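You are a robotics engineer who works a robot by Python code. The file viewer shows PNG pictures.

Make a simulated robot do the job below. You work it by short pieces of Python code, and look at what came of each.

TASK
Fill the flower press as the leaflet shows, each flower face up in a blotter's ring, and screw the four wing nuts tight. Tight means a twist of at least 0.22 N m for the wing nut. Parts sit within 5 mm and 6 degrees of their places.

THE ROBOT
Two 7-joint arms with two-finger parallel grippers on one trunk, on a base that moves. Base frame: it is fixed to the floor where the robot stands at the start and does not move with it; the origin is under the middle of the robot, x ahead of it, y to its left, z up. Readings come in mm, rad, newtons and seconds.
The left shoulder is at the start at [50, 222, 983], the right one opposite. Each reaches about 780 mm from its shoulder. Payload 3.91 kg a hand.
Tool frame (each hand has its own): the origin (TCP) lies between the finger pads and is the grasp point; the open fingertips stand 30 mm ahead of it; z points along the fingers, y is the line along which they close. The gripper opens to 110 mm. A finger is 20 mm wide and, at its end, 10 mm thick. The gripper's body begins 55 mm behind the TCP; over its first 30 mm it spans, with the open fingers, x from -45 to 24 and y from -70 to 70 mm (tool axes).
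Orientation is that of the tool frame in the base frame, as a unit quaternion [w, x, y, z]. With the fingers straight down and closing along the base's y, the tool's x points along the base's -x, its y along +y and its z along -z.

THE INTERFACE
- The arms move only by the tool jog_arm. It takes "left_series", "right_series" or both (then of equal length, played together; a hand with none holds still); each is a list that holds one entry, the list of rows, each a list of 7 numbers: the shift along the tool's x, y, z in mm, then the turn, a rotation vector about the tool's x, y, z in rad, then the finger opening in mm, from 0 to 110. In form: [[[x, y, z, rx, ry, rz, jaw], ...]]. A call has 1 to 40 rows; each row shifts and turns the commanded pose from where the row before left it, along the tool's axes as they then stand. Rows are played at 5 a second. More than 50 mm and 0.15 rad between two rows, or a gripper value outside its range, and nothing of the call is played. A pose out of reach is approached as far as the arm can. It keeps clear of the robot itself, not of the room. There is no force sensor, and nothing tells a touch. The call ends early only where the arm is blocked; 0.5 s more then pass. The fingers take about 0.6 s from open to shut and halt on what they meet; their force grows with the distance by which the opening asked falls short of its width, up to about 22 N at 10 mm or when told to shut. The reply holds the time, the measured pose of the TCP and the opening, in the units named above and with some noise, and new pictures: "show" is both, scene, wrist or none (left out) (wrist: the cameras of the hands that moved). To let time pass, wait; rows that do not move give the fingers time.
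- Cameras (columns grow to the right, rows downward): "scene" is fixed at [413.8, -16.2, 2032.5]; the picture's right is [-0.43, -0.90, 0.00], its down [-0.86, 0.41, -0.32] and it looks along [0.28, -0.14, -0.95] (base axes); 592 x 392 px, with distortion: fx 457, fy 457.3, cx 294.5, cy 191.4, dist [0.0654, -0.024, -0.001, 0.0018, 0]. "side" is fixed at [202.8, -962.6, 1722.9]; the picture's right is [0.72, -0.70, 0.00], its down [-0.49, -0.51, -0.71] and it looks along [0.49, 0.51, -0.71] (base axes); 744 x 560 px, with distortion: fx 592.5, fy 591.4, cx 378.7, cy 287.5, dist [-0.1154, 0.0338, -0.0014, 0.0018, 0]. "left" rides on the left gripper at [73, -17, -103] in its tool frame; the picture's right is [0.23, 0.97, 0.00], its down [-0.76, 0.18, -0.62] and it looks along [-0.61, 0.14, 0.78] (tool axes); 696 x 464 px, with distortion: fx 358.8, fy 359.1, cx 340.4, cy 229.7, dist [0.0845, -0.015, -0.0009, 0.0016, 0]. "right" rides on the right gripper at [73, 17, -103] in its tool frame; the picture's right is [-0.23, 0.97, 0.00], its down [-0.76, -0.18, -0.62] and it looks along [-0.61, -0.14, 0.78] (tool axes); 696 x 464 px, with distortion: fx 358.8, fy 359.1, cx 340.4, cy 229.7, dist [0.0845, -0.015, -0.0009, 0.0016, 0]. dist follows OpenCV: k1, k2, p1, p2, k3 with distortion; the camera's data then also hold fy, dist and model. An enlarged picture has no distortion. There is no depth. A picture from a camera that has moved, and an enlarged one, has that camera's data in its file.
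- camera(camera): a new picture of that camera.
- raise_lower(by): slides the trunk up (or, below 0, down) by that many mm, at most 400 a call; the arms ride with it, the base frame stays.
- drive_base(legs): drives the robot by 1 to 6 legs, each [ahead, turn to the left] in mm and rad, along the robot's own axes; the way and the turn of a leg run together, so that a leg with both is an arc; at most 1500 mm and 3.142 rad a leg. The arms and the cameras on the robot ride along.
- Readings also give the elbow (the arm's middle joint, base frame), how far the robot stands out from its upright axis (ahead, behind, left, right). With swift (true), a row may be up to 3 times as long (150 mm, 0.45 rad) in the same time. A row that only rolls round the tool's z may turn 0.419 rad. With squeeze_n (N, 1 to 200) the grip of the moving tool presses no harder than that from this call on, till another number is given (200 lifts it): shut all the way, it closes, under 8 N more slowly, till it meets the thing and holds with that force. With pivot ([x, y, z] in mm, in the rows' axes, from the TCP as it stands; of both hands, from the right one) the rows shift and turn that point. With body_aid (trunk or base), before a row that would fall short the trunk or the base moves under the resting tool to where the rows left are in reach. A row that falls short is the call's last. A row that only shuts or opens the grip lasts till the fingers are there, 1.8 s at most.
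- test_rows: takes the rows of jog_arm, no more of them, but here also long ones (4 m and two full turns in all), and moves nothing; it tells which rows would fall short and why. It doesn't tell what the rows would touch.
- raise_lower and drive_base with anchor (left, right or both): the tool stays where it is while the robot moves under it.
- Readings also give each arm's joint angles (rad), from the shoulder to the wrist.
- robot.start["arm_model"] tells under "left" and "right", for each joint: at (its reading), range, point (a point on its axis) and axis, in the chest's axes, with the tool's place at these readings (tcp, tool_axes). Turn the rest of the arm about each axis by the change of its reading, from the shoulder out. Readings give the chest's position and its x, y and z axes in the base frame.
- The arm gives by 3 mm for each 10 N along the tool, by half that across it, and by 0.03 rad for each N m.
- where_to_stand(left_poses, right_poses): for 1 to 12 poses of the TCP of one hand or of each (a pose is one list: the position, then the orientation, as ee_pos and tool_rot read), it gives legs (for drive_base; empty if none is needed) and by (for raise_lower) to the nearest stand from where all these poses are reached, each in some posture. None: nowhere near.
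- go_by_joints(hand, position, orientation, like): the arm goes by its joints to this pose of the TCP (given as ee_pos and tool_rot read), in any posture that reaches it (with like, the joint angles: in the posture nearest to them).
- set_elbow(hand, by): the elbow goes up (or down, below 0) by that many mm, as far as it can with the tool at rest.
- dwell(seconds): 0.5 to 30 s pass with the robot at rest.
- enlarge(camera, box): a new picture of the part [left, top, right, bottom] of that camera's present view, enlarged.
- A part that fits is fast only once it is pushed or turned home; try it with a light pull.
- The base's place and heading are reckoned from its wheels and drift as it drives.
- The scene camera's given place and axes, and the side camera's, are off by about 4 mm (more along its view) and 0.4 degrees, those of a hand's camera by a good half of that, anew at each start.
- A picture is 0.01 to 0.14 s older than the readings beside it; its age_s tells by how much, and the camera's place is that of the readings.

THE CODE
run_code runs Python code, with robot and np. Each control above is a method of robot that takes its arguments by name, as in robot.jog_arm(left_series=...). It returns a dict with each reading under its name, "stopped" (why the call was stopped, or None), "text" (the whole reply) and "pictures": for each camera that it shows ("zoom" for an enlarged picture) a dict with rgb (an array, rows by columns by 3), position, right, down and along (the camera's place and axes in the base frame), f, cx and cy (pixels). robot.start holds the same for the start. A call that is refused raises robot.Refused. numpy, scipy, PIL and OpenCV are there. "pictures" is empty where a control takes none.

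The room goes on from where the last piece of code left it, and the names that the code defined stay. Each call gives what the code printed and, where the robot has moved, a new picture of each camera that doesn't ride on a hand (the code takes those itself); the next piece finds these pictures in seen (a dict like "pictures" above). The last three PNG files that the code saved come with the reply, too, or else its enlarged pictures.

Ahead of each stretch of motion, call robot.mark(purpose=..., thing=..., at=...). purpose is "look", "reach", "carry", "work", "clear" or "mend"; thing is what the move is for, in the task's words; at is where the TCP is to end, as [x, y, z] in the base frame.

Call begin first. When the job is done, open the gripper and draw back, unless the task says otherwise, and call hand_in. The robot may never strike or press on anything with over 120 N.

Request:
begin()

```text
The code runs in /workdir/runs/start0.
time_s: 0.0
left_ee_pos: [445.0, 53.4, 1009.6]
left_tool_rot: [0.0, 0.0, 1.0, 0.001]
left_opening: 109.9
left_joint angles: [1.887, 0.281, -1.285, 1.358, -1.332, 1.988, -1.97]
left_elbow: [326.0, 285.5, 1078.3]
right_ee_pos: [373.2, -278.0, 1060.4]
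right_tool_rot: [-0.001, 0.0, 1.0, 0.0]
right_opening: 109.9
right_joint angles: [-0.276, 2.382, 0.693, 1.667, -0.763, 1.717, -2.58]
right_elbow: [124.9, -418.3, 1194.9]
trunk travel left (down, up): [-225.0, 257.0]
robot x, y, heading: [-0.5, -3.2, -0.003]
stands out: [490.0, 293.0, 355.0, 493.0]
chest position: [-0.0, -0.6, 984.1]
chest axes: [[1.0, 0.0, 0.0], [0.0, 1.0, 0.0], [0.0, 0.0, 1.0]]
at 0 s; pictures: scene, side
```

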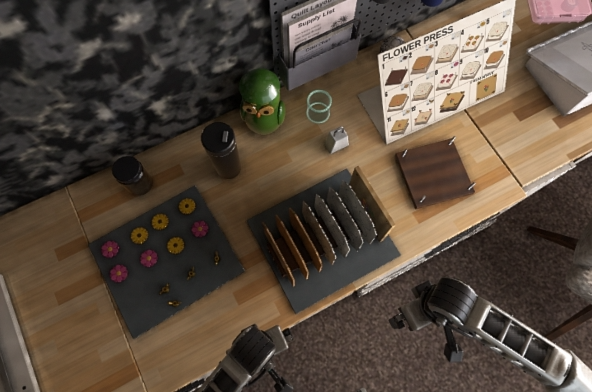

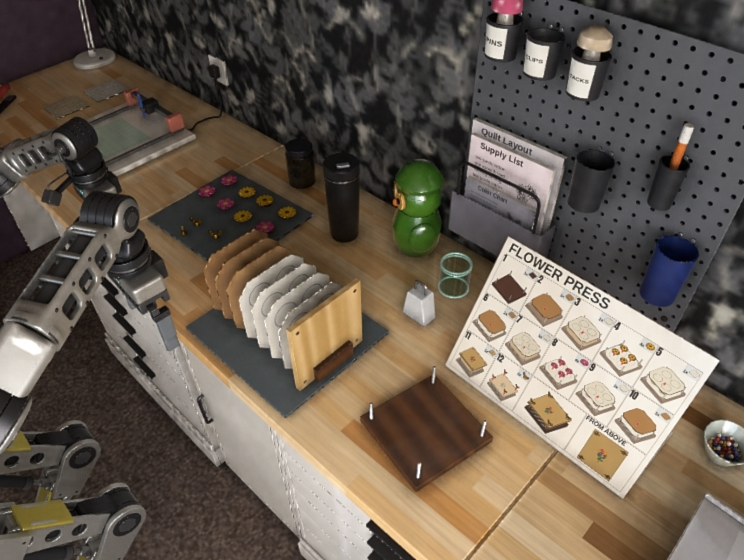

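```python
from PIL import Image
import cv2, json
print(robot.start.keys())
print(robot.start['text'])
print(json.dumps(robot.start['arm_model'])[:3000])
r=robot.enlarge(camera='side', box=[440,230,730,500])
z=r['pictures']['zoom']; print(z['rgb'].shape, {k:v for k,v in z.items() if k!='rgb'})
Image.fromarray(z['rgb']).save('leaf1.png')
r=robot.enlarge(camera='scene', box=[370,0,530,145])
z=r['pictures']['zoom']; print(z['rgb'].shape)
Image.fromarray(z['rgb']).save('leaf2.png')
```

```text
dict_keys(['stopped', 'text', 'time_s', 'left_ee_pos', 'left_tool_rot', 'left_opening', 'left_joint angles', 'left_elbow', 'right_ee_pos', 'right_tool_rot', 'right_opening', 'right_joint angles', 'right_elbow', 'trunk travel left (down, up)', 'robot x, y, heading', 'stands out', 'chest position', 'chest axes', 'pictures', 'arm_model'])
time_s: 0.0
left_ee_pos: [445.0, 53.4, 1009.6]
left_tool_rot: [0.0, 0.0, 1.0, 0.001]
left_opening: 109.9
left_joint angles: [1.887, 0.281, -1.285, 1.358, -1.332, 1.988, -1.97]
left_elbow: [326.0, 285.5, 1078.3]
right_ee_pos: [373.2, -278.0, 1060.4]
right_tool_rot: [-0.001, 0.0, 1.0, 0.0]
right_opening: 109.9
right_joint angles: [-0.276, 2.382, 0.693, 1.667, -0.763, 1.717, -2.58]
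right_elbow: [124.9, -418.3, 1194.9]
trunk travel left (down, up): [-225.0, 257.0]
robot x, y, heading: [-0.5, -3.2, -0.003]
stands out: [490.0, 293.0, 355.0, 493.0]
chest position: [-0.0, -0.6, 984.1]
chest axes: [[1.0, 0.0, 0.0], [0.0, 1.0, 0.0], [0.0, 0.0, 1.0]]
{"left": {"at": [1.88688, 0.281, -1.28543, 1.35717, -1.33204, 1.98758, -1.97048], "range": [[-1.15192, 2.96706], [-0.40143, 2.56563], [-2.56563, 2.56563], [0.03491, 2.51327], [-2.86234, 2.86234], [-2.00713, 2.00713], [-3.00197, 3.00197]], "point": [[50.0, 157.8, 0.0], [50.0, 222.2, 0.0], [131.5, 247.0, 26.7], [325.1, 286.3, 95.9], [375.0, 218.0, 137.6], [444.5, 53.1, 217.1], [444.6, 53.1, 162.1]], "axis": [[0.0, -1.0, 0.0], [-0.3109, 0.0, 0.9504], [-0.9132, -0.2773, -0.2987], [0.3725, -0.2705, -0.8877], [-0.3552, 0.8421, -0.4057], [0.9211, 0.3893, 0.0016], [-0.0018, 0.0003, 1.0]], "slides": [false, false, false, false, false, false, false], "tcp": [444.9, 53.1, 27.1], "tool_axes": [[-1.0, -0.0002, -0.0018], [-0.0002, 1.0, -0.0003], [0.0018, -0.0003, -1.0]]}, "right": {"at": [-0.27541, 2.38168, 0.6929, 1.66766, -0.76288, 1.71653, -2.57942], "range": [[-1.15192, 2.96706], [-0.40143, 2.56563], [-2.56563, 2.56563], [0.03491, 2.51327], [-2.86234, 2.86234], [-2.00713, 2.00713], [-3.00197, 3.00197]], "point": [[50.0, -157.8, 0.0], [50.0, -222.2, 0.0], [67.6, -283.7, 62.3], [125.9, -418.0, 211.9], [208.6, -382.2, 239.6], [372.5, -278.9, 268.1], [372.5, -278.8, 213.1]], "axis": [[0.0, -1.0, 0.0], [-0.9623, 0.0, 0.272], [0.1972, -0.6888, 0.6976], [-0.4705, 0.5578, 0.6837], [0.837, 0.5275, 0.1457], [-0.5332, 0.846, 0.0002], [0.0002, 0.0004, -1.0]], "slides": [false, false, false, false, false, false, false], "tcp": [372.6, -278.8, 78.1], "tool_axes": [[-1.0, -0.0002, -0.0002], [-0.0002, 1.0, 0.0004], [0.0002, 0.0004, -1.0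]]}}
(564, 744, 3) {'position': array([ 202.8, -962.6, 1722.9]), 'right': array([ 0.7161, -0.698 ,  0.    ]), 'down': array([-0.4936, -0.5064, -0.7071]), 'along': array([ 0.4935,  0.5063, -0.7071]), 'f': 1176.5, 'cx': -55.7, 'cy': 118.1, 'age_s': 0.111}
(393, 592, 3)
at 0 s; pictures: leaf1.png, leaf2.png
```

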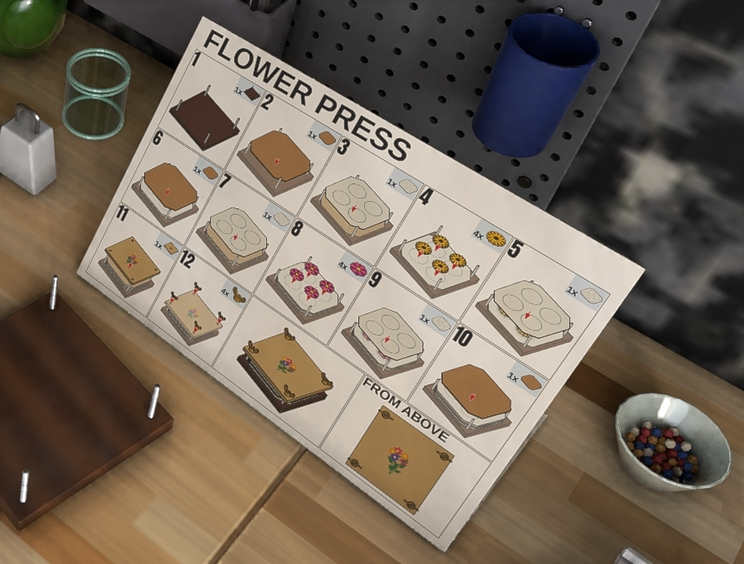

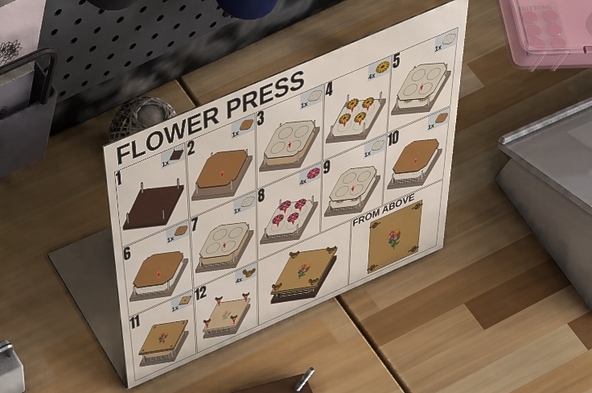

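```python
def zoom(cam, box, name=None):
    r=robot.enlarge(camera=cam, box=[int(b) for b in box])
    z=r['pictures']['zoom']
    if name: Image.fromarray(z['rgb']).save(name)
    return z
zoom('side',[470,255,600,355],'a.png')
zoom('side',[570,305,700,420],'b.png')
zoom('side',[500,380,650,495],'c.png')
```

```text
at 0 s; pictures: a.png, b.png, c.png
```

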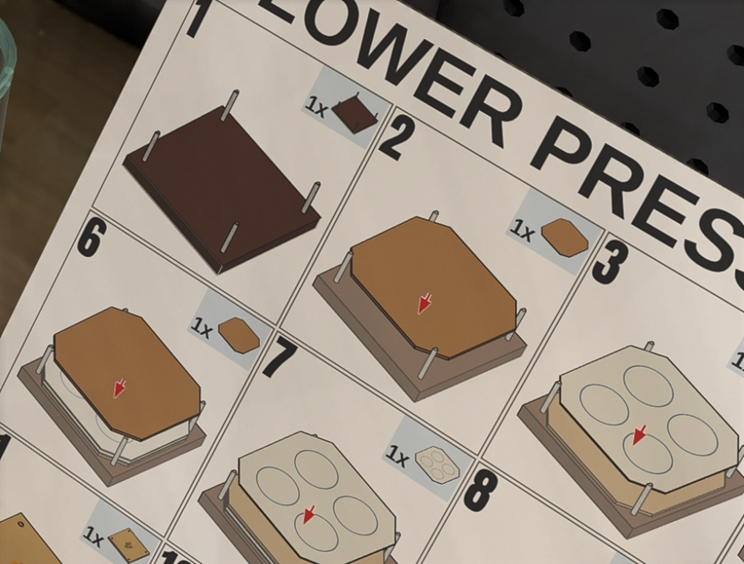

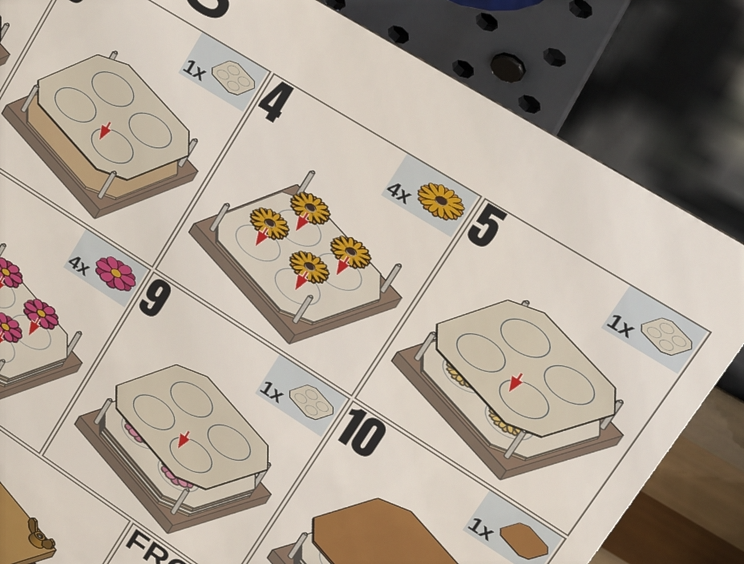

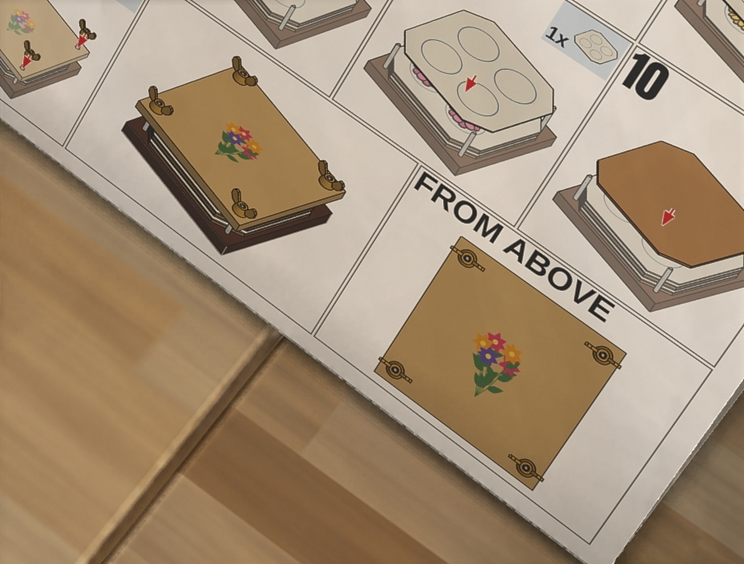

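```python
zoom('side',[180,220,400,420],'a.png')
zoom('side',[145,160,320,270],'b.png')
zoom('side',[350,355,505,495],'c.png')
```

```text
at 0 s; pictures: a.png, b.png, c.png
```

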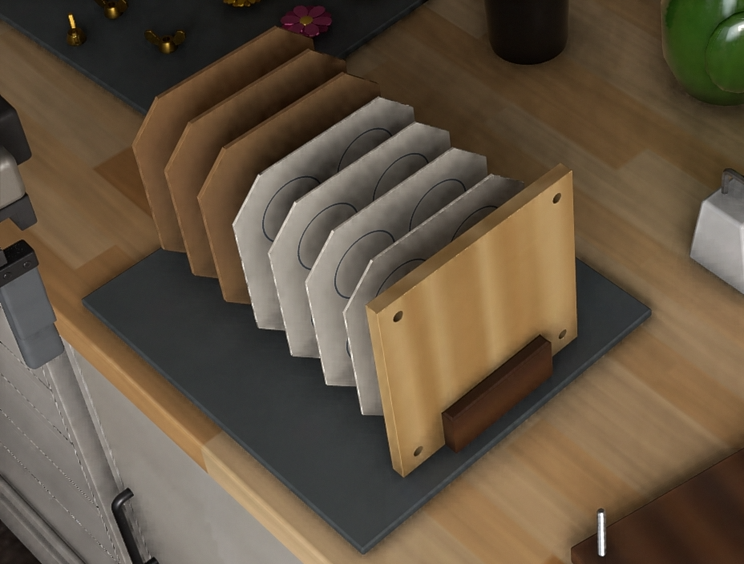

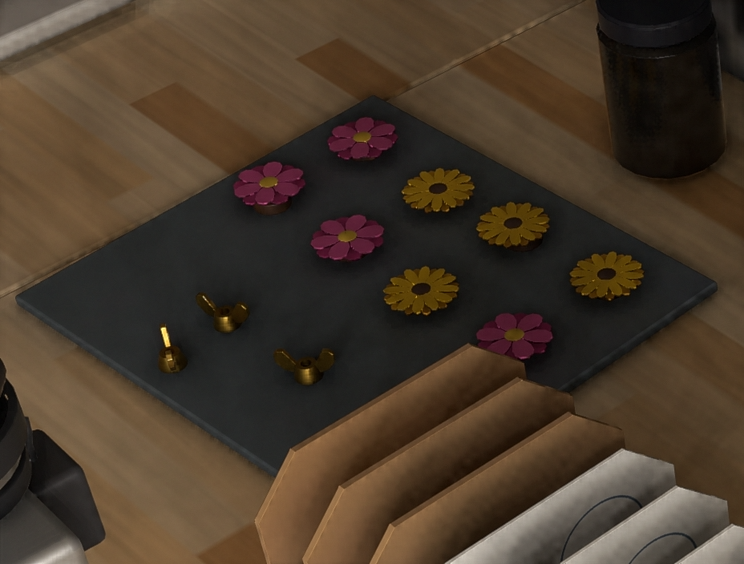

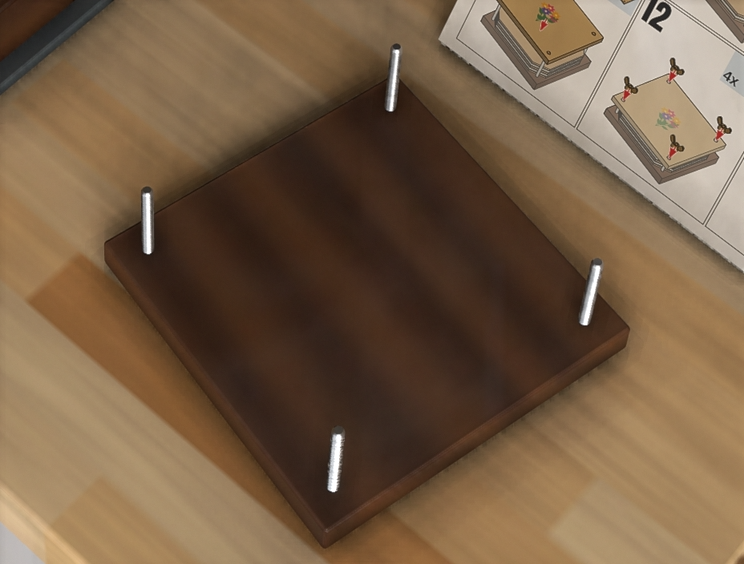

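```python
zoom('scene',[240,160,410,320],'a.png')
zoom('scene',[85,180,250,340],'b.png')
zoom('scene',[380,125,490,220],'c.png')
```

```text
at 0 s; pictures: a.png, b.png, c.png
```

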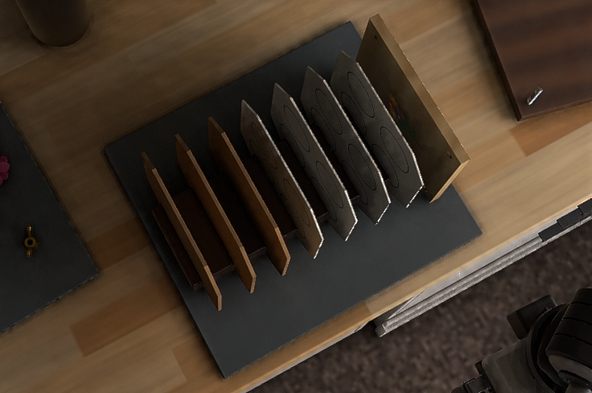

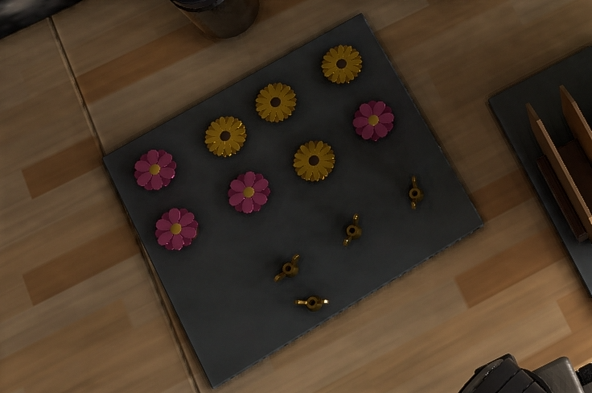

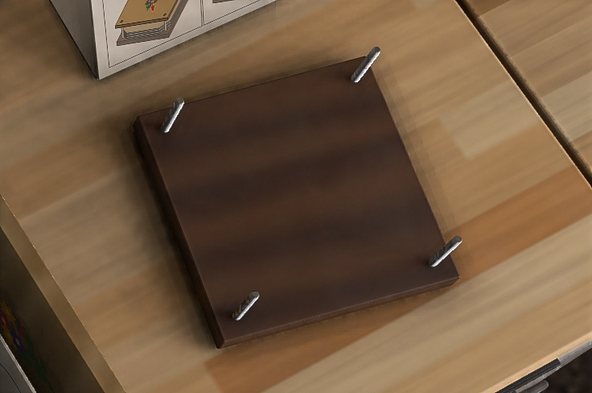

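```python
from scipy.spatial.transform import Rotation as Rot
from scipy.optimize import least_squares
np.set_printoptions(precision=2, suppress=True, linewidth=160)
print({k:v for k,v in robot.start['pictures']['scene'].items() if k!='rgb'})
print({k:v for k,v in robot.start['pictures']['side'].items() if k!='rgb'})
def camR(p): return np.array([p['right'],p['down'],p['along']],float)
def Kd(p):
    fx=p['f']; fy=p.get('fy',fx)
    return np.array([[fx,0,p['cx']],[0,fy,p['cy']],[0,0,1.]]), np.array(p.get('dist',[0,0,0,0,0]),float)
def ray(p,uv):
    K,d=Kd(p)
    n=cv2.undistortPointsIter(np.array(uv,float).reshape(-1,1,2),K,d,None,None,(cv2.TERM_CRITERIA_COUNT|cv2.TERM_CRITERIA_EPS,50,1e-10)).reshape(2)
    v=camR(p).T@np.array([n[0],n[1],1.]); return np.array(p['position'],float), v/np.linalg.norm(v)
def proj(p,X):
    K,d=Kd(p); X=np.array(X,float).reshape(-1,3)
    Xc=(X-np.array(p['position']))@camR(p).T
    uv,_=cv2.projectPoints(Xc,np.zeros(3),np.zeros(3),K,d); return uv.reshape(-1,2)
def onz(p,uv,z):
    o,v=ray(p,uv); return o+v*(z-o[2])/v[2]
def tri(*obs):
    A=np.zeros((3,3));b=np.zeros(3); rs=[]
    for p,uv in obs:
        o,v=ray(p,uv); M=np.eye(3)-np.outer(v,v); A+=M; b+=M@o; rs.append((o,M))
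    X=np.linalg.solve(A,b)
    return X, [float(np.linalg.norm(M@(X-o))) for o,M in rs]
S_base=zoom('side',[350,355,505,495]); C_base=zoom('scene',[380,125,490,220])
S_rack=zoom('side',[180,220,400,420]); C_rack=zoom('scene',[240,160,410,320])
S_fl=zoom('side',[145,160,320,270]); C_fl=zoom('scene',[85,180,250,340])
for nm,s,c in [('top FL',(396,46),(181,101)),('top NL',(147,189),(256,294)),('top NR',(338,430),(459,240)),('top FR',(597,261),(378,49)),
  ('bot FL',(391,109),(166,130)),('bot NL',(149,252),(237,317)),('bot NR',(333,489),(433,264)),('bot FR',(584,323),(356,80)),
  ('c NL',(105,242),(223,343)),('c NR',(325,531),(459,277)),('c FR',(629,327),(378,56))]:
    print(nm,*tri((S_base,s),(C_base,c)))
for nm,s,c in [('mat NL',(83,300),(225,377)),('mat NR',(365,548),(482,233)),('lid top near R',(379,312),(470,160)),('lid top far R',(572,168),(378,14))]:
    print(nm,*tri((S_rack,s),(C_rack,c)))
for nm,s,c in [('p1',(362,137),(155,170)),('p2',(269,182),(176,229)),('p3',(347,236),(249,192)),('p4',(514,334),(373,120)),('y1',(438,188),(225,136)),('y2',(513,223),(275,102)),('y3',(607,273),(342,63)),('y4',(421,288),(314,160)),
 ('n1',(171,352),(312,302)),('n2',(225,312),(288,268)),('n3',(306,363),(352,230)),('mat FL',(372,96),(104,158)),('mat NL',(16,298),(213,388)),('mat FR',(717,285),(361,14))]:
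    print(nm,*tri((S_fl,s),(C_fl,c)))
```

```text
{'position': array([ 413.8,  -16.2, 2032.5]), 'right': array([-0.43, -0.9 ,  0.  ]), 'down': array([-0.86,  0.41, -0.32]), 'along': array([ 0.28, -0.14, -0.95]), 'f': 457.0, 'cx': 294.5, 'cy': 191.4, 'fy': 457.3, 'dist': array([ 0.07, -0.02, -0.  ,  0.  ,  0.  ]), 'model': 'radial', 'age_s': 0.11}
{'position': array([ 202.8, -962.6, 1722.9]), 'right': array([ 0.72, -0.7 ,  0.  ]), 'down': array([-0.49, -0.51, -0.71]), 'along': array([ 0.49,  0.51, -0.71]), 'f': 592.5, 'cx': 378.7, 'cy': 287.5, 'fy': 591.4, 'dist': array([-0.12,  0.03, -0.  ,  0.  ,  0.  ]), 'model': 'radial', 'age_s': 0.111}
top FL [ 758.49 -539.64  813.72] [4.640332142546984, 4.640332142547025]
top NL [ 614.03 -514.1   813.48] [5.006299297774894, 5.0062992977748335]
top NR [ 587.77 -658.84  813.86] [5.402743442792937, 5.402743442792545]
top FR [ 732.55 -684.43  814.94] [4.593911399906312, 4.593911399906179]
bot FL [ 758.19 -540.49  762.49] [5.172633396593793, 5.172633396593987]
bot NL [ 613.79 -514.74  761.09] [5.224587688288178, 5.224587688288419]
bot NR [ 587.59 -659.48  762.31] [5.368933372740401, 5.368933372740379]
bot FR [ 732.02 -685.18  763.13] [4.953439911783228, 4.953439911783254]
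c NL [ 601.89 -496.12  761.63] [5.585992434030376, 5.585992434030595]
c NR [ 571.07 -670.51  762.49] [5.027928209030217, 5.027928209030054]
c FR [ 738.86 -704.07  774.14] [5.165361640865408, 5.165361640865491]
mat NL [487.19 -54.44 747.61] [5.100975937513504, 5.100975937513405]
mat NR [ 504.65 -390.49  748.83] [6.201017068194345, 6.201017068194415]
lid top near R [ 562.06 -364.32  929.3 ] [5.853063379666469, 5.853063379666599]
lid top far R [ 740.31 -355.05  929.99] [4.664893742186217, 4.664893742186155]
p1 [868.89 338.55 759.03] [4.477281691297945, 4.477281691297947]
p2 [794.74 338.74 758.64] [4.5944692950327415, 4.59446929503278]
p3 [798.05 250.25 759.72] [4.242275165302195, 4.242275165302199]
p4 [815.12  91.85 760.05] [4.375081669774776, 4.375081669774979]
y1 [871.66 253.03 759.22] [4.33053430362548, 4.330534303625572]
y2 [884.74 186.98 758.77] [4.119886161939356, 4.119886161939395]
y3 [894.27  98.97 761.11] [4.067702432400838, 4.067702432400999]
y4 [800.46 170.37 760.33] [4.248191049047837, 4.248191049047718]
n1 [654.04 229.84 757.  ] [4.808360888225492, 4.808360888225629]
n2 [699.81 240.82 756.9 ] [4.370589629506361, 4.370589629506025]
n3 [707.89 160.85 758.09] [4.334257263842938, 4.3342572638429955]
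mat FL [910.86 390.45 748.29] [3.6936402024479214, 3.693640202447581]
mat NL [617.16 361.98 745.29] [4.636738234973664, 4.636738234973691]
mat FR [948.49  56.94 745.03] [4.50831828356962, 4.508318283569579]
at 0 s; pictures: 016_zoom.png, 017_zoom.png, 018_zoom.png
```

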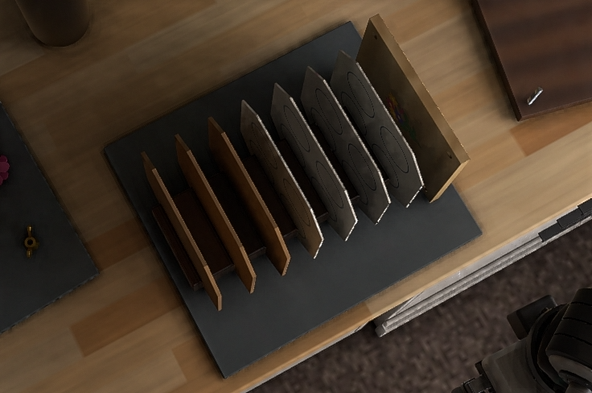

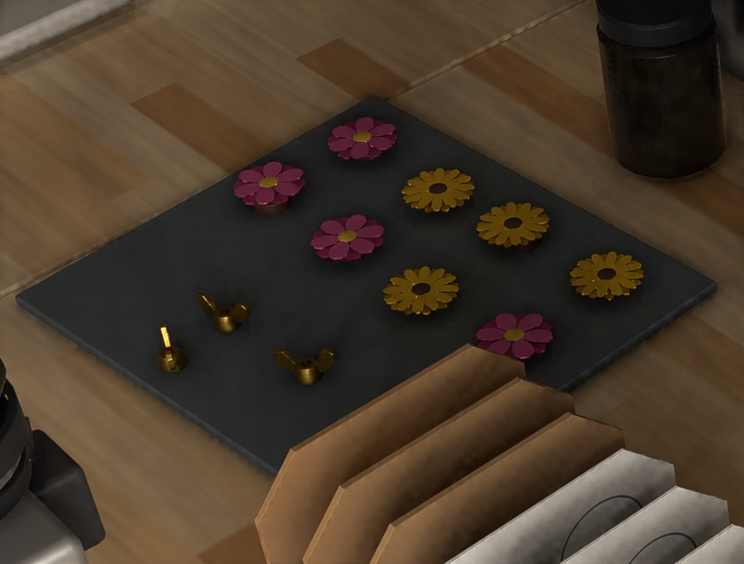

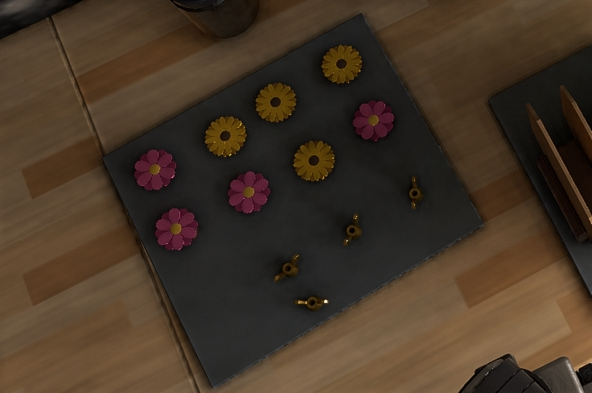

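```python
def cam(c,name=None):
    p=robot.camera(camera=c)['pictures'][c]
    if name: Image.fromarray(p['rgb']).save(name)
    return p
L0=cam('left','a.png'); R0=cam('right','b.png')
for p in (L0,R0): print({k:v for k,v in p.items() if k!='rgb'})
print(robot.camera(camera='left').keys())
```

```text
{'position': array([ 372.2,   37.3, 1111.8]), 'right': array([-0.23,  0.97, -0.  ]), 'down': array([0.76, 0.18, 0.63]), 'along': array([ 0.61,  0.14, -0.78]), 'f': 358.8, 'cx': 340.4, 'cy': 229.7, 'fy': 359.1, 'dist': array([ 0.08, -0.01, -0.  ,  0.  ,  0.  ]), 'model': 'radial', 'age_s': 0.116}
{'position': array([ 300. , -261.7, 1164.2]), 'right': array([ 0.23,  0.97, -0.  ]), 'down': array([ 0.76, -0.18,  0.62]), 'along': array([ 0.61, -0.14, -0.78]), 'f': 358.8, 'cx': 340.4, 'cy': 229.7, 'fy': 359.1, 'dist': array([ 0.08, -0.01, -0.  ,  0.  ,  0.  ]), 'model': 'radial', 'age_s': 0.118}
dict_keys(['stopped', 'text', 'taken', 'pictures'])
at 0 s; pictures: a.png, b.png
```

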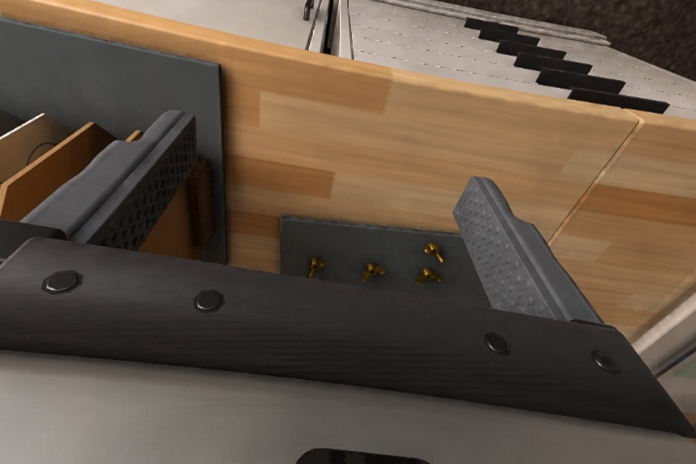

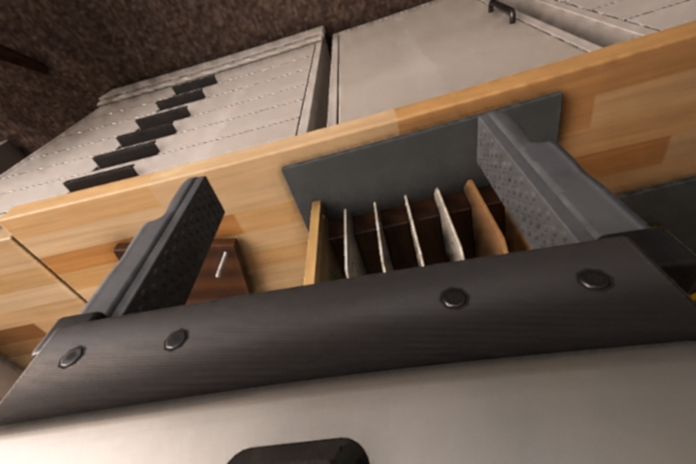

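```python
Sb=zoom('side',[0,330,300,560],'a.png')
Cb=zoom('scene',[330,200,592,392],'b.png')
Sg=zoom('side',[0,100,260,400],'c.png')
S0=robot.start['pictures']['side']; C0=robot.start['pictures']['scene']
for uv in [(85,445),(125,515),(20,520),(30,435)]:
    print(uv,[onz(S0,uv,z).round() for z in (100,200,300,400,500)])
for uv in [(225,465),(150,395)]:
    print('cab',uv,[onz(S0,uv,z).round() for z in (0,80,100)])
for uv in [(531,229),(548,333),(575,270),(590,320)]:
    print('stool',uv,[onz(C0,uv,z).round() for z in (0,300,450,600)])
for uv in [(592,152),(525,193),(355,290),(290,327),(200,380)]:
    print('edge',uv,[onz(C0,uv,z).round() for z in (743,)])
```

```text
(85, 445) [array([179., 342., 100.]), array([181., 261., 200.]), array([182., 181., 300.]), array([184., 101., 400.]), array([185.,  20., 500.])]
(125, 515) [array([163.,  45., 100.]), array([165., -17., 200.]), array([168., -80., 300.]), array([ 170., -142.,  400.]), array([ 173., -204.,  500.])]
(20, 520) [array([-81., 241., 100.]), array([-63., 167., 200.]), array([-46.,  93., 300.]), array([-28.,  19., 400.]), array([-11., -55., 500.])]
(30, 435) [array([ 58., 501., 100.]), array([ 67., 411., 200.]), array([ 76., 321., 300.]), array([ 85., 231., 400.]), array([ 94., 141., 500.])]
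cab (225, 465) [array([487.,  37.,   0.]), array([474.,  -9.,  80.]), array([471., -21., 100.])]
cab (150, 395) [array([446., 450.,  -0.]), array([435., 385.,  80.]), array([432., 368., 100.])]
stool (531, 229) [array([  403., -1187.,    -0.]), array([  405., -1014.,   300.]), array([ 405., -928.,  450.]), array([ 406., -841.,  600.])]
stool (548, 333) [array([   6., -989.,    0.]), array([  66., -846.,  300.]), array([  96., -774.,  450.]), array([ 127., -702.,  600.])]
stool (575, 270) [array([  172., -1248.,     0.]), array([  208., -1066.,   300.]), array([ 226., -975.,  450.]), array([ 244., -884.,  600.])]
stool (590, 320) [array([  -23., -1175.,     0.]), array([   42., -1004.,   300.]), array([  74., -919.,  450.]), array([ 106., -833.,  600.])]
edge (592, 152) [array([  527., -1054.,   743.])]
edge (525, 193) [array([ 504., -806.,  743.])]
edge (355, 290) [array([ 469., -228.,  743.])]
edge (290, 327) [array([458., -24., 743.])]
edge (200, 380) [array([442., 242., 743.])]
at 0 s; pictures: a.png, b.png, c.png
```

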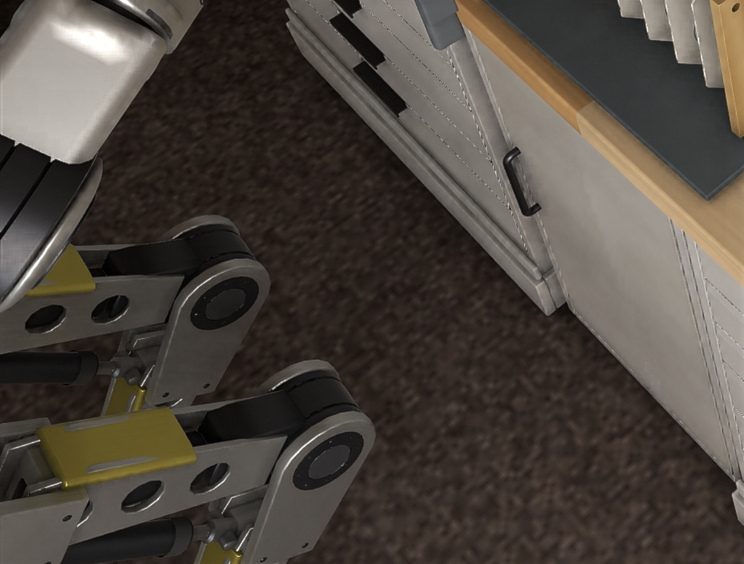

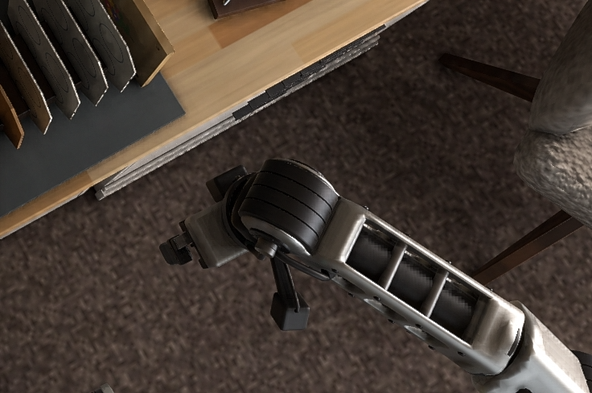

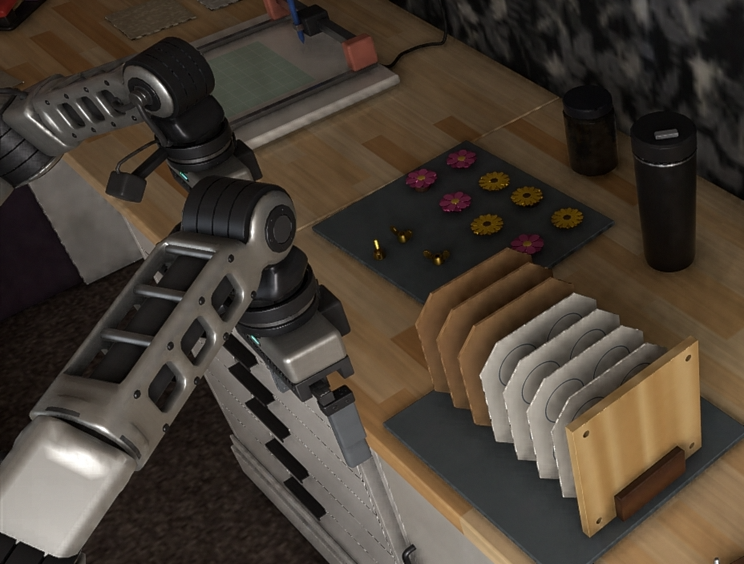

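```python
AM=robot.start['arm_model']
def fk_chest(hand,q,full=False):
    m=AM[hand]; R=np.eye(3); t=np.zeros(3); pts=[]; axs=[]
    for i in range(7):
        a=np.array(m['axis'][i]); a=a/np.linalg.norm(a); p=np.array(m['point'][i])
        pts.append(R@p+t); axs.append(R@a)
        Ri=Rot.from_rotvec(a*(q[i]-m['at'][i])).as_matrix()
        t=R@(p-Ri@p)+t; R=R@Ri
    P=R@np.array(m['tcp'])+t; Rt=R@np.array(m['tool_axes']).T
    if full: return P,Rt,np.array(pts),np.array(axs)
    return P,Rt
for h in ('left','right'):
    print(h,fk_chest(h,np.zeros(7),True))
def q2R(q): return Rot.from_quat([q[1],q[2],q[3],q[0]]).as_matrix()
def R2q(R):
    x,y,z,w=Rot.from_matrix(R).as_quat(); return [float(w),float(x),float(y),float(z)]
def Rz(a): return Rot.from_euler('z',a,degrees=True).as_matrix()
def Ry(a): return Rot.from_euler('y',a,degrees=True).as_matrix()
def Rx(a): return Rot.from_euler('x',a,degrees=True).as_matrix()
RD=np.diag([-1.,1,-1])
def down(yaw,tilt=0,flip=False):
    # fingers down, leaning 'tilt' deg toward heading yaw; camera on the near side unless flip
    R=Rz(yaw)@Ry(-tilt)@RD
    return R@Rz(180) if flip else R
def pose(P,R): return [float(v) for v in P]+R2q(R)
for poses in ([pose((869,339,785),down(0))],[pose((900,-200,785),down(0))],[pose((1000,-200,785),down(0))],[pose((869,339,785),down(45,30)),pose((703,-642,800),down(-55,30))],[pose((700,241,785),down(0)),pose((732,-685,850),down(0))]):
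    r=robot.where_to_stand(left_poses=poses); print(r['text'])
# gripper rail from the picture
def toolpt(p,P,R,uv,axis,val):
    o,v=ray(p,uv); o=R.T@(o-P); v=R.T@v; return o+v*(val-o[axis])/v[axis]
P=np.array(robot.start['left_ee_pos']); R=q2R(robot.start['left_tool_rot'])
for uv in [(32,237),(612,327),(0,290),(696,437),(0,350),(340,388)]:
    print(uv,toolpt(L0,P,R,uv,2,-55),toolpt(L0,P,R,uv,0,24))
for uv in [(194,114),(172,111),(472,177),(490,178),(453,215),(196,158)]:
    print(uv,toolpt(L0,P,R,uv,2,30))
```

```text
left (array([  50.09,  222.24, -775.61]), array([[-1.,  0.,  0.],
       [ 0.,  1.,  0.],
       [-0.,  0., -1.]]), array([[  50.  ,  157.8 ,    0.  ],
       [  50.  ,  222.2 ,    0.  ],
       [  50.04,  222.24,  -89.28],
       [  70.08,  222.18, -297.63],
       [  50.08,  222.13, -389.8 ],
       [  50.02,  222.19, -585.61],
       [  50.04,  222.19, -640.61]]), array([[ 0., -1.,  0.],
       [ 1.,  0.,  0.],
       [-0.,  0.,  1.],
       [ 0., -1.,  0.],
       [-0., -0.,  1.],
       [-0., -1., -0.],
       [-0., -0.,  1.]]))
right (array([  50.02, -222.38, -775.62]), array([[-1.,  0., -0.],
       [ 0.,  1., -0.],
       [ 0., -0., -1.]]), array([[  50.  , -157.8 ,    0.  ],
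       [  50.  , -222.2 ,    0.  ],
       [  49.99, -222.21,  -89.29],
       [  69.96, -222.18, -297.66],
       [  49.98, -222.19, -389.8 ],
       [  49.99, -222.22, -585.62],
       [  49.95, -222.3 , -640.62]]), array([[ 0., -1.,  0.],
       [-1.,  0.,  0.],
       [-0., -0., -1.],
       [ 0., -1.,  0.],
       [-0., -0., -1.],
       [-0., -1.,  0.],
       [-0., -0., -1.]]))
legs: [[0.0, 0.464], [167.7, 0.0], [0.0, -1.511]]
by: 0.0
legs: [[0.0, -0.983], [270.4, 0.0], [0.0, -0.065]]
by: 0.0
legs: None
by: None
legs: None
by: None
legs: None
by: None
(32, 237) [ 22.67 -56.37 -55.  ] [ 24.   -55.3  -56.25]
(612, 327) [ 23.97  51.91 -55.  ] [ 24.    51.87 -55.02]
(0, 290) [  7.58 -65.1  -55.  ] [ 24.   -52.71 -66.89]
(696, 437) [-12.3 103.3 -55. ] [ 24.    52.46 -75.15]
(0, 350) [-13.13 -70.88 -55.  ] [ 24.   -47.12 -75.41]
(340, 388) [-14.47   4.3  -55.  ] [ 24.    -4.6  -75.82]
(194, 114) [ 10.34 -57.36  30.  ]
(172, 111) [  9.51 -65.02  30.  ]
(472, 177) [ 9.56 54.83 30.  ]
(490, 178) [10.72 62.2  30.  ]
(453, 215) [-10.42  55.53  30.  ]
(196, 158) [ -7.95 -57.13  30.  ]
at 0 s; pictures: scene, side
```

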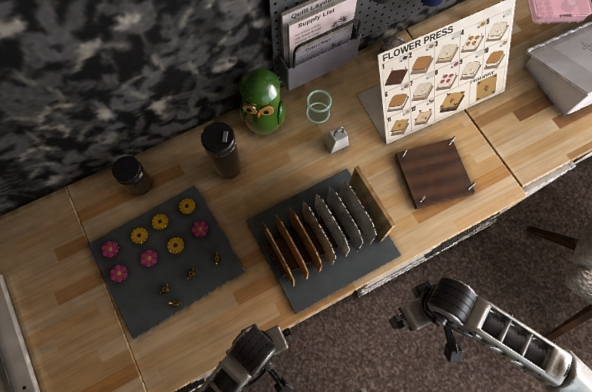

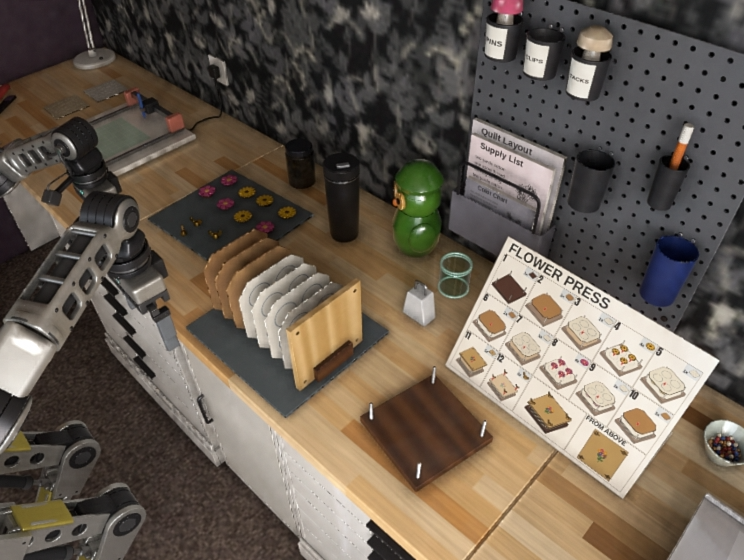

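```python
zoom('side',[190,170,280,235],'a.png')
zoom('side',[170,205,235,250],'b.png')
zoom('scene',[325,160,405,245],'c.png')
```

```text
at 0 s; pictures: a.png, b.png, c.png
```

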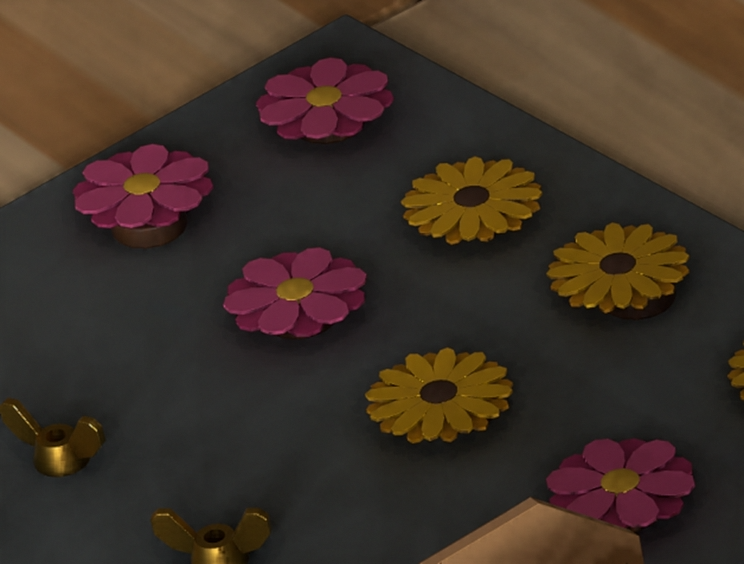

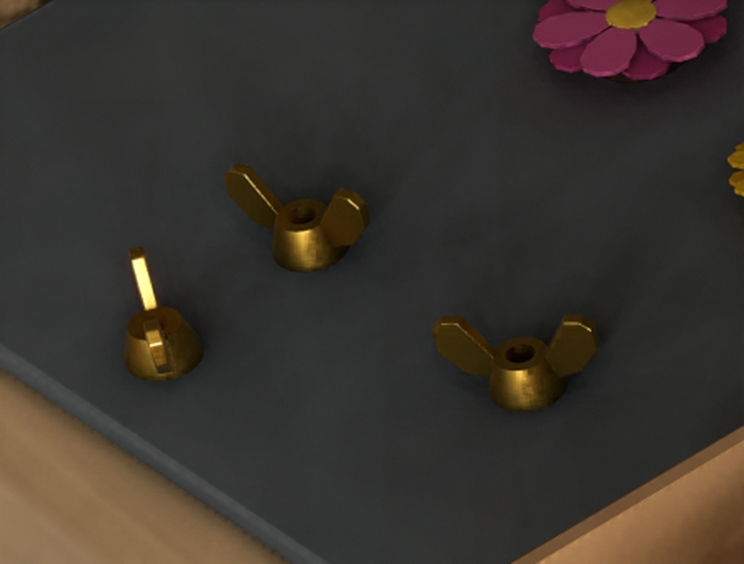

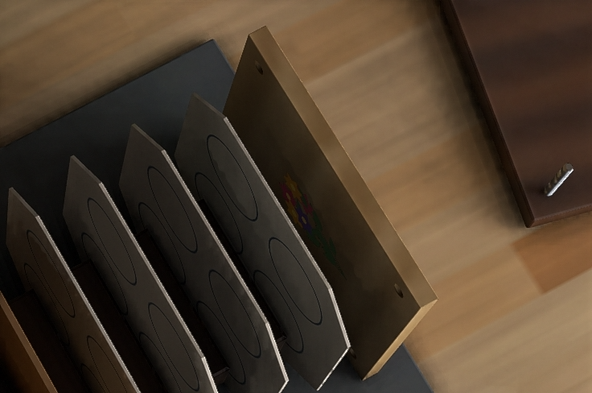

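```python
def chain(hand,q):
    s=1 if hand=='left' else -1
    return fk_chest(hand,q,True)
LIM=np.array(AM['left']['range'])
def ik(hand,P,R,q0,elbow=None,w=0.0,reg=0.02):
    q0=np.array(q0,float)
    def f(q):
        p,r,pts,_=fk_chest(hand,q,True)
        e=[(p-P)/10,Rot.from_matrix(r@R.T).as_rotvec()*20,(q-q0)*reg]
        if elbow is not None: e.append((pts[3]-elbow)*w)
        return np.concatenate(e)
    s=least_squares(f,np.clip(q0,LIM[:,0]+1e-3,LIM[:,1]-1e-3),bounds=(LIM[:,0],LIM[:,1]),max_nfev=60)
    p,r,pts,_=fk_chest(hand,s.x,True)
    return s.x,np.linalg.norm(p-P),np.degrees(np.linalg.norm(Rot.from_matrix(r@R.T).as_rotvec())),pts
def side_pose(yaw,pitch):
    # fingers toward heading yaw, pitched down, tool -y up
    z=np.array([1.,0,0]); y=np.array([0,0,-1.]); x=np.cross(y,z)
    return Rz(yaw)@Ry(pitch)@np.array([x,y,z]).T
def study(bx,by,hd,zc,poses):
    Rb=Rz(hd); c=np.array([bx,by,zc]); q=np.array(robot.start['left_joint angles'])
    for nm,P,R in poses:
        Pc=Rb.T@(np.array(P)-c); Rc=Rb.T@R
        W=Pc-190*Rc[:,2]; S=np.array([50,222,0.]); d=(W-S); n=np.cross([0,0,1.],d); n/=np.linalg.norm(n)
        best=None
        for seed in (q,[1.57,1.3,-1.57,1.0,-1.57,1.3,0],[1.57,1.3,-2.4,1.0,0,1.3,0],[0.8,0.3,-0.5,1.0,1.5,1.3,0],[0.8,0.3,-0.5,1.0,-1.5,-1.3,0]):
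            qq,e,a,pts=ik('left',Pc,Rc,seed,elbow=(S+W)/2+n*200+np.array([0,0,60]),w=0.001)
            if best is None or (e+a*3)<best[1]+best[2]*3-1: best=(qq,e,a,pts)
        q,e,a,pts=best
        print(f'{nm:10s} reach {np.linalg.norm(d):4.0f} err {e:.1f} {a:.1f} q',q,'elbow',(Rb@pts[3]+c).round())
poses=[('card1',(645,-100,905),down(4,0,True)),('card1 up',(645,-100,1090),down(4,0,True)),('sheet',(590,-584,800),side_pose(-10,12)),
 ('blot4',(650,-320,905),down(4,0,True)),('ring FR',(703,-642,800),down(-60,30)),('over',(700,-150,1000),down(-10,30)),('p1',(869,339,785),down(45,30)),('y3',(894,99,785),down(25,30)),
 ('lid',(570,-360,840),side_pose(4,0)@Rz(-90)),('lidput',(590,-584,825),side_pose(-10,0))]
study(200,-75,-86,1100,poses)
for nm,s,c in [('b1 top near',(260,175),None)]:
    pass
```

```text
card1      reach  220 err 0.0 0.0 q [ 1.11  0.32  1.58  2.51  1.73  2.01 -1.23] elbow [ 556. -347.  976.]
card1 up   reach  284 err 0.0 0.0 q [ 1.7   0.48  0.8   2.27  0.98  2.01 -1.36] elbow [ 593. -351. 1148.]
sheet      reach  514 err 0.1 0.0 q [ 0.81  0.42 -1.13  1.15  2.79  1.9   0.31] elbow [ 545. -309.  913.]
blot4      reach  308 err 0.0 0.0 q [ 1.12 -0.23  1.21  2.17  1.82  2.01 -0.23] elbow [ 393. -380.  978.]
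ring FR    reach  524 err 0.1 0.0 q [1.7  0.04 2.4  1.07 1.39 0.5  2.4 ] elbow [ 473. -403. 1124.]
over       reach  194 err 13.5 3.6 q [ 2.97 -0.02  1.71  2.51  0.93  0.26  2.21] elbow [ 442. -163. 1393.]
p1         reach  557 err 0.1 0.0 q [2.   1.95 1.52 0.78 1.73 0.75 2.55] elbow [ 685.   26. 1047.]
y3         reach  445 err 0.0 0.0 q [2.97 1.25 1.2  1.56 2.02 0.38 1.57] elbow [ 714.  -95. 1175.]
lid        reach  373 err 0.0 0.0 q [-0.06  0.22 -0.39  1.9   1.66  2.01  1.37] elbow [ 482. -105.  807.]
lidput     reach  521 err 0.1 0.0 q [ 0.9   0.43 -1.36  1.1   2.78  1.99  0.37] elbow [ 545. -323.  930.]
at 0 s; pictures: none, as the robot has not moved
```

```python
def swivels(bx,by,hd,zc,nm,P,R,hand='left',n=24):
    Rb=Rz(hd); c=np.array([bx,by,zc]); Pc=Rb.T@(np.array(P)-c); Rc=Rb.T@R
    s=1 if hand=='left' else -1
    S=np.array([50,222.2*s,0.]); W=Pc-190*Rc[:,2]; d=W-S; D=np.linalg.norm(d); u=d/D
    l1=np.hypot(297.65,20); l2=np.hypot(288,20)
    if D>l1+l2: print(nm,'out of reach',D); return
    a=(l1*l1-l2*l2+D*D)/(2*D); h=np.sqrt(l1*l1-a*a)
    e1=np.array([0,0,1.])-u*u[2]; e1/=np.linalg.norm(e1); e2=np.cross(e1,u)
    ok=[]
    for psi in np.arange(-180,180,360/n):
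        E=S+u*a+h*(e1*np.cos(np.radians(psi))+e2*np.sin(np.radians(psi)))
        sols=ik_elbow(hand,S,E,W,Rc)
        if sols: ok.append((int(psi),sols[0],Rb@E+c))
    return D,ok
def ik_elbow(hand,S,E,W,Rc):
    s=1 if hand=='left' else -1
    l1=np.hypot(297.65,20); l2=np.hypot(288,20); a1=np.arctan2(20,297.65); a2=np.arctan2(20,288)
    u1=(E-S)/l1; u2=(W-E)/l2
    ang=np.arccos(np.clip(u1@u2,-1,1)); q4=ang+a1+a2
    n=np.cross(u1,u2); n/=np.linalg.norm(n)   # elbow axis (-y at zero)
    ua=Rot.from_rotvec(-n*a1).apply(u1)       # upper arm axis (-z at zero)
    R3=np.array([np.cross(-n,-ua),-n,-ua]).T
    out=[]
    e=Rot.from_matrix(R3).as_euler('YXZ')
    for A in (e,np.array([e[0]+np.pi,np.pi-e[1],e[2]+np.pi])):
        q1,q2,q3=-A[0],A[1]*s,A[2]*s
        R4=R3@Rot.from_rotvec([0,-q4,0]).as_matrix()
        B=Rot.from_matrix(R4.T@Rc@RD.T).as_euler('ZYZ')
        for Bb in (B,np.array([B[0]+np.pi,-B[1],B[2]+np.pi])):
            q=np.array([q1,q2,q3,q4,Bb[0]*s,-Bb[1],Bb[2]*s]); q=(q+np.pi)%(2*np.pi)-np.pi
            if np.all(q>LIM[:,0]) and np.all(q<LIM[:,1]): out.append(q)
    out.sort(key=lambda q:-q[5])
    return out
D,ok=swivels(0,0,0,984,'t',(445,53,1010),RD)
for o in ok: print(o, fk_chest('left',o[1])[0])
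poses=[('card1',(645,-100,905),down(4,0,True)),('card1 up',(645,-100,1090),down(4,0,True)),('sheet',(590,-584,800),side_pose(-10,12)),
 ('blot4',(650,-320,905),down(4,0,True)),('ring FR',(703,-642,800),down(-60,30,True)),('over',(780,-150,1000),down(-10,30,True)),('p1',(869,339,785),down(45,30,True)),('p4',(815,92,785),down(25,30,True)),
 ('lid',(570,-360,840),down(4,90,True)),('lidput',(590,-584,825),side_pose(-10,0))]
for nm,P,R in poses:
    r=swivels(190,-155,-60,1100,nm,P,R)
    if r:
        print(nm,round(r[0]),[o[0] for o in r[1]])
        for o in r[1]:
            if o[0] in (-45,0,45,90): print('    ',o[0],o[1],o[2].round())
```

```text
(30, array([ 2.56,  0.1 , -2.36,  1.36, -0.47,  1.42, -2.41]), array([ 225.3 ,  238.63, 1224.83])) [445.03  53.11  26.04]
(45, array([ 2.43,  0.2 , -2.14,  1.36, -0.69,  1.51, -2.27]), array([ 250.06,  265.93, 1200.94])) [445.03  53.1   26.03]
(60, array([ 2.28,  0.27, -1.89,  1.36, -0.89,  1.63, -2.15]), array([ 274.97,  284.35, 1169.8 ])) [445.02  53.08  26.02]
(75, array([ 2.12,  0.31, -1.64,  1.36, -1.08,  1.77, -2.06]), array([ 298.34,  292.62, 1133.55])) [445.01  53.07  26.02]
(90, array([ 1.95,  0.3 , -1.38,  1.36, -1.26,  1.92, -1.99]), array([ 318.57,  290.19, 1094.64])) [445.    53.06  26.02]
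card1 238 [-105, -90, -75, -60, -45, -30, -15, 0, 30, 45, 60, 75, 90, 105]
     -45 [ 2.27 -0.03  1.98  2.44  1.3   0.82 -1.04] [ 532. -284. 1287.]
     0 [2.91 0.34 2.19 2.44 0.   0.29 0.12] [ 544.  -95. 1365.]
     45 [ 0.48  2.39 -1.03  2.44 -1.3   0.82  1.29] [ 552.   95. 1287.]
     90 [ 1.58  2.18 -1.6   2.44 -1.59  1.56  1.38] [ 552.  173. 1097.]
card1 up 298 [-90, -75, -60, -45, -30, 75, 90]
     -45 [ 2.55 -0.34  1.6   2.21  0.62  1.31 -0.6 ] [ 417. -267. 1338.]
     90 [ 1.08  2.22 -0.58  2.21 -0.97  1.83  1.34] [ 547.  158. 1196.]
sheet 533 [-180, -165, 45, 60, 75, 90, 105, 120, 135, 150, 165]
     45 [ 1.43 -0.18 -2.49  1.   -2.29  1.65  0.87] [ 494. -367. 1043.]
     90 [ 1.13  0.03 -1.82  1.    0.1  -1.83 -2.61] [ 531. -324.  967.]
blot4 336 [30, 45, 60, 75, 90, 105]
     45 [-0.55  2.33  0.19  2.06 -1.13  0.9   1.74] [ 654.  -88. 1267.]
     90 [ 1.54  1.29 -1.56  2.06 -1.58  1.56  1.89] [ 701.  -36. 1097.]
ring FR 551 [-150, -135, -120, -60, -45, 45, 60, 75, 90, 105, 120, 135, 150, 165]
     -45 [ 1.63 -0.33  2.4   0.84  1.21  0.55 -0.52] [ 478. -377. 1101.]
     45 [ 1.62  0.25 -2.4   0.84 -1.28  0.58  0.64] [ 606. -310. 1101.]
     90 [ 1.33  0.38 -1.58  0.84 -1.98  0.89  0.62] [ 624. -281. 1031.]
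over 290 [-120, -105, -90, -75, -60, -45, -30, -15, 45, 60, 75, 90, 105, 120]
     -45 [ 2.38 -0.16  1.91  2.24  1.57  0.75 -1.28] [ 487. -283. 1310.]
     45 [ 0.38  2.45 -0.74  2.24 -1.56  0.74  1.26] [ 546.   73. 1310.]
     90 [ 1.32  2.   -1.14  2.24 -1.84  1.45  1.16] [ 598.  140. 1134.]
p1 554 [-150, -135, -120, -105, -45, -30, 15, 30, 45, 60, 75, 90, 105, 120, 135, 150, 165]
     -45 [ 1.78  1.51  2.19  0.81  1.21  0.54 -0.5 ] [ 668.   58. 1089.]
     45 [ 1.54  2.06 -2.37  0.81 -1.28  0.56  0.65] [ 576.  159. 1089.]
     90 [ 1.99  2.24 -2.01  0.81 -1.99  0.87  0.62] [ 543.  167. 1023.]
p4 381 [-165, -150, -135, -120, -105, -90, -75, -60, -45, -30, -15, 0, 15, 30, 45, 60, 75, 90, 105, 120, 135, 150, 165]
     -45 [ 1.97  0.79  2.11  1.86  2.34  0.61 -1.75] [ 694. -135. 1167.]
     0 [ 2.94  1.05  1.81  1.86  0.05 -0.31 -0.02] [ 655.   20. 1227.]
     45 [ 1.04  2.14 -1.94  1.86 -2.33  0.64  1.79] [ 569.  155. 1167.]
     90 [ 1.89  2.43 -2.11  1.86 -2.41  1.1   1.2 ] [ 486.  190. 1022.]
lid 387 [-180, -165, -150, 165]
lidput 539 [-180, -165, 45, 60, 75, 90, 105, 120, 135, 150, 165]
     45 [ 1.38 -0.2  -2.51  0.95 -2.43  1.8   0.85] [ 487. -366. 1030.]
     90 [ 1.1  -0.   -1.83  0.95 -0.09 -1.91 -2.64] [ 521. -325.  960.]
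at 0 s; pictures: none, as the robot has not moved
```

```python
def show(r,keys=('time_s','left_ee_pos','left_tool_rot','left_opening','left_joint angles','left_elbow','chest position','stopped')):
    print({k:r.get(k) for k in keys})
robot.mark(purpose='reach',thing='first cardboard (stand beside the rack and the press)',at=[645,-100,1000])
r=robot.raise_lower(by=116); print(r['text'])
r=robot.drive_base(legs=[[182,-1.047]]); print(r['text'])
ST=r
```

```text
time_s: 2.0
left_ee_pos: [445.1, 53.7, 1126.0]
left_tool_rot: [0.0, -0.001, 1.0, 0.001]
left_opening: 109.9
left_joint angles: [1.883, 0.283, -1.283, 1.361, -1.335, 1.986, -1.969]
left_elbow: [326.1, 285.6, 1196.3]
right_ee_pos: [373.2, -279.1, 1176.9]
right_tool_rot: [-0.001, 0.0, 1.0, 0.0]
right_opening: 109.9
right_joint angles: [-0.276, 2.381, 0.689, 1.672, -0.764, 1.712, -2.58]
right_elbow: [127.2, -418.7, 1312.4]
trunk travel left (down, up): [-341.0, 141.0]
robot x, y, heading: [-0.5, -3.2, -0.003]
stands out: [490.0, 293.0, 356.0, 493.0]
chest position: [-0.3, 0.5, 1099.1]
chest axes: [[1.0, 0.0, -0.0001], [0.0, 1.0, 0.0], [0.0001, 0.0, 1.0]]
time_s: 5.1
left_ee_pos: [431.6, -437.2, 1124.4]
left_tool_rot: [0.0, 0.488, 0.873, -0.001]
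left_opening: 109.9
left_joint angles: [1.883, 0.283, -1.283, 1.36, -1.335, 1.988, -1.969]
left_elbow: [566.0, -213.5, 1195.3]
right_ee_pos: [109.5, -548.6, 1177.3]
right_tool_rot: [-0.001, 0.487, 0.873, 0.0]
right_opening: 109.9
right_joint angles: [-0.276, 2.382, 0.691, 1.669, -0.761, 1.716, -2.58]
right_elbow: [-136.2, -410.9, 1310.7]
trunk travel left (down, up): [-342.0, 141.0]
robot x, y, heading: [147.4, -86.4, -1.021]
stands out: [490.0, 293.0, 356.0, 492.0]
chest position: [152.0, -85.8, 1100.6]
chest axes: [[0.5236, -0.852, 0.0], [0.852, 0.5236, -0.0001], [0.0, 0.0001, 1.0]]
at 5 s; pictures: scene, side
```

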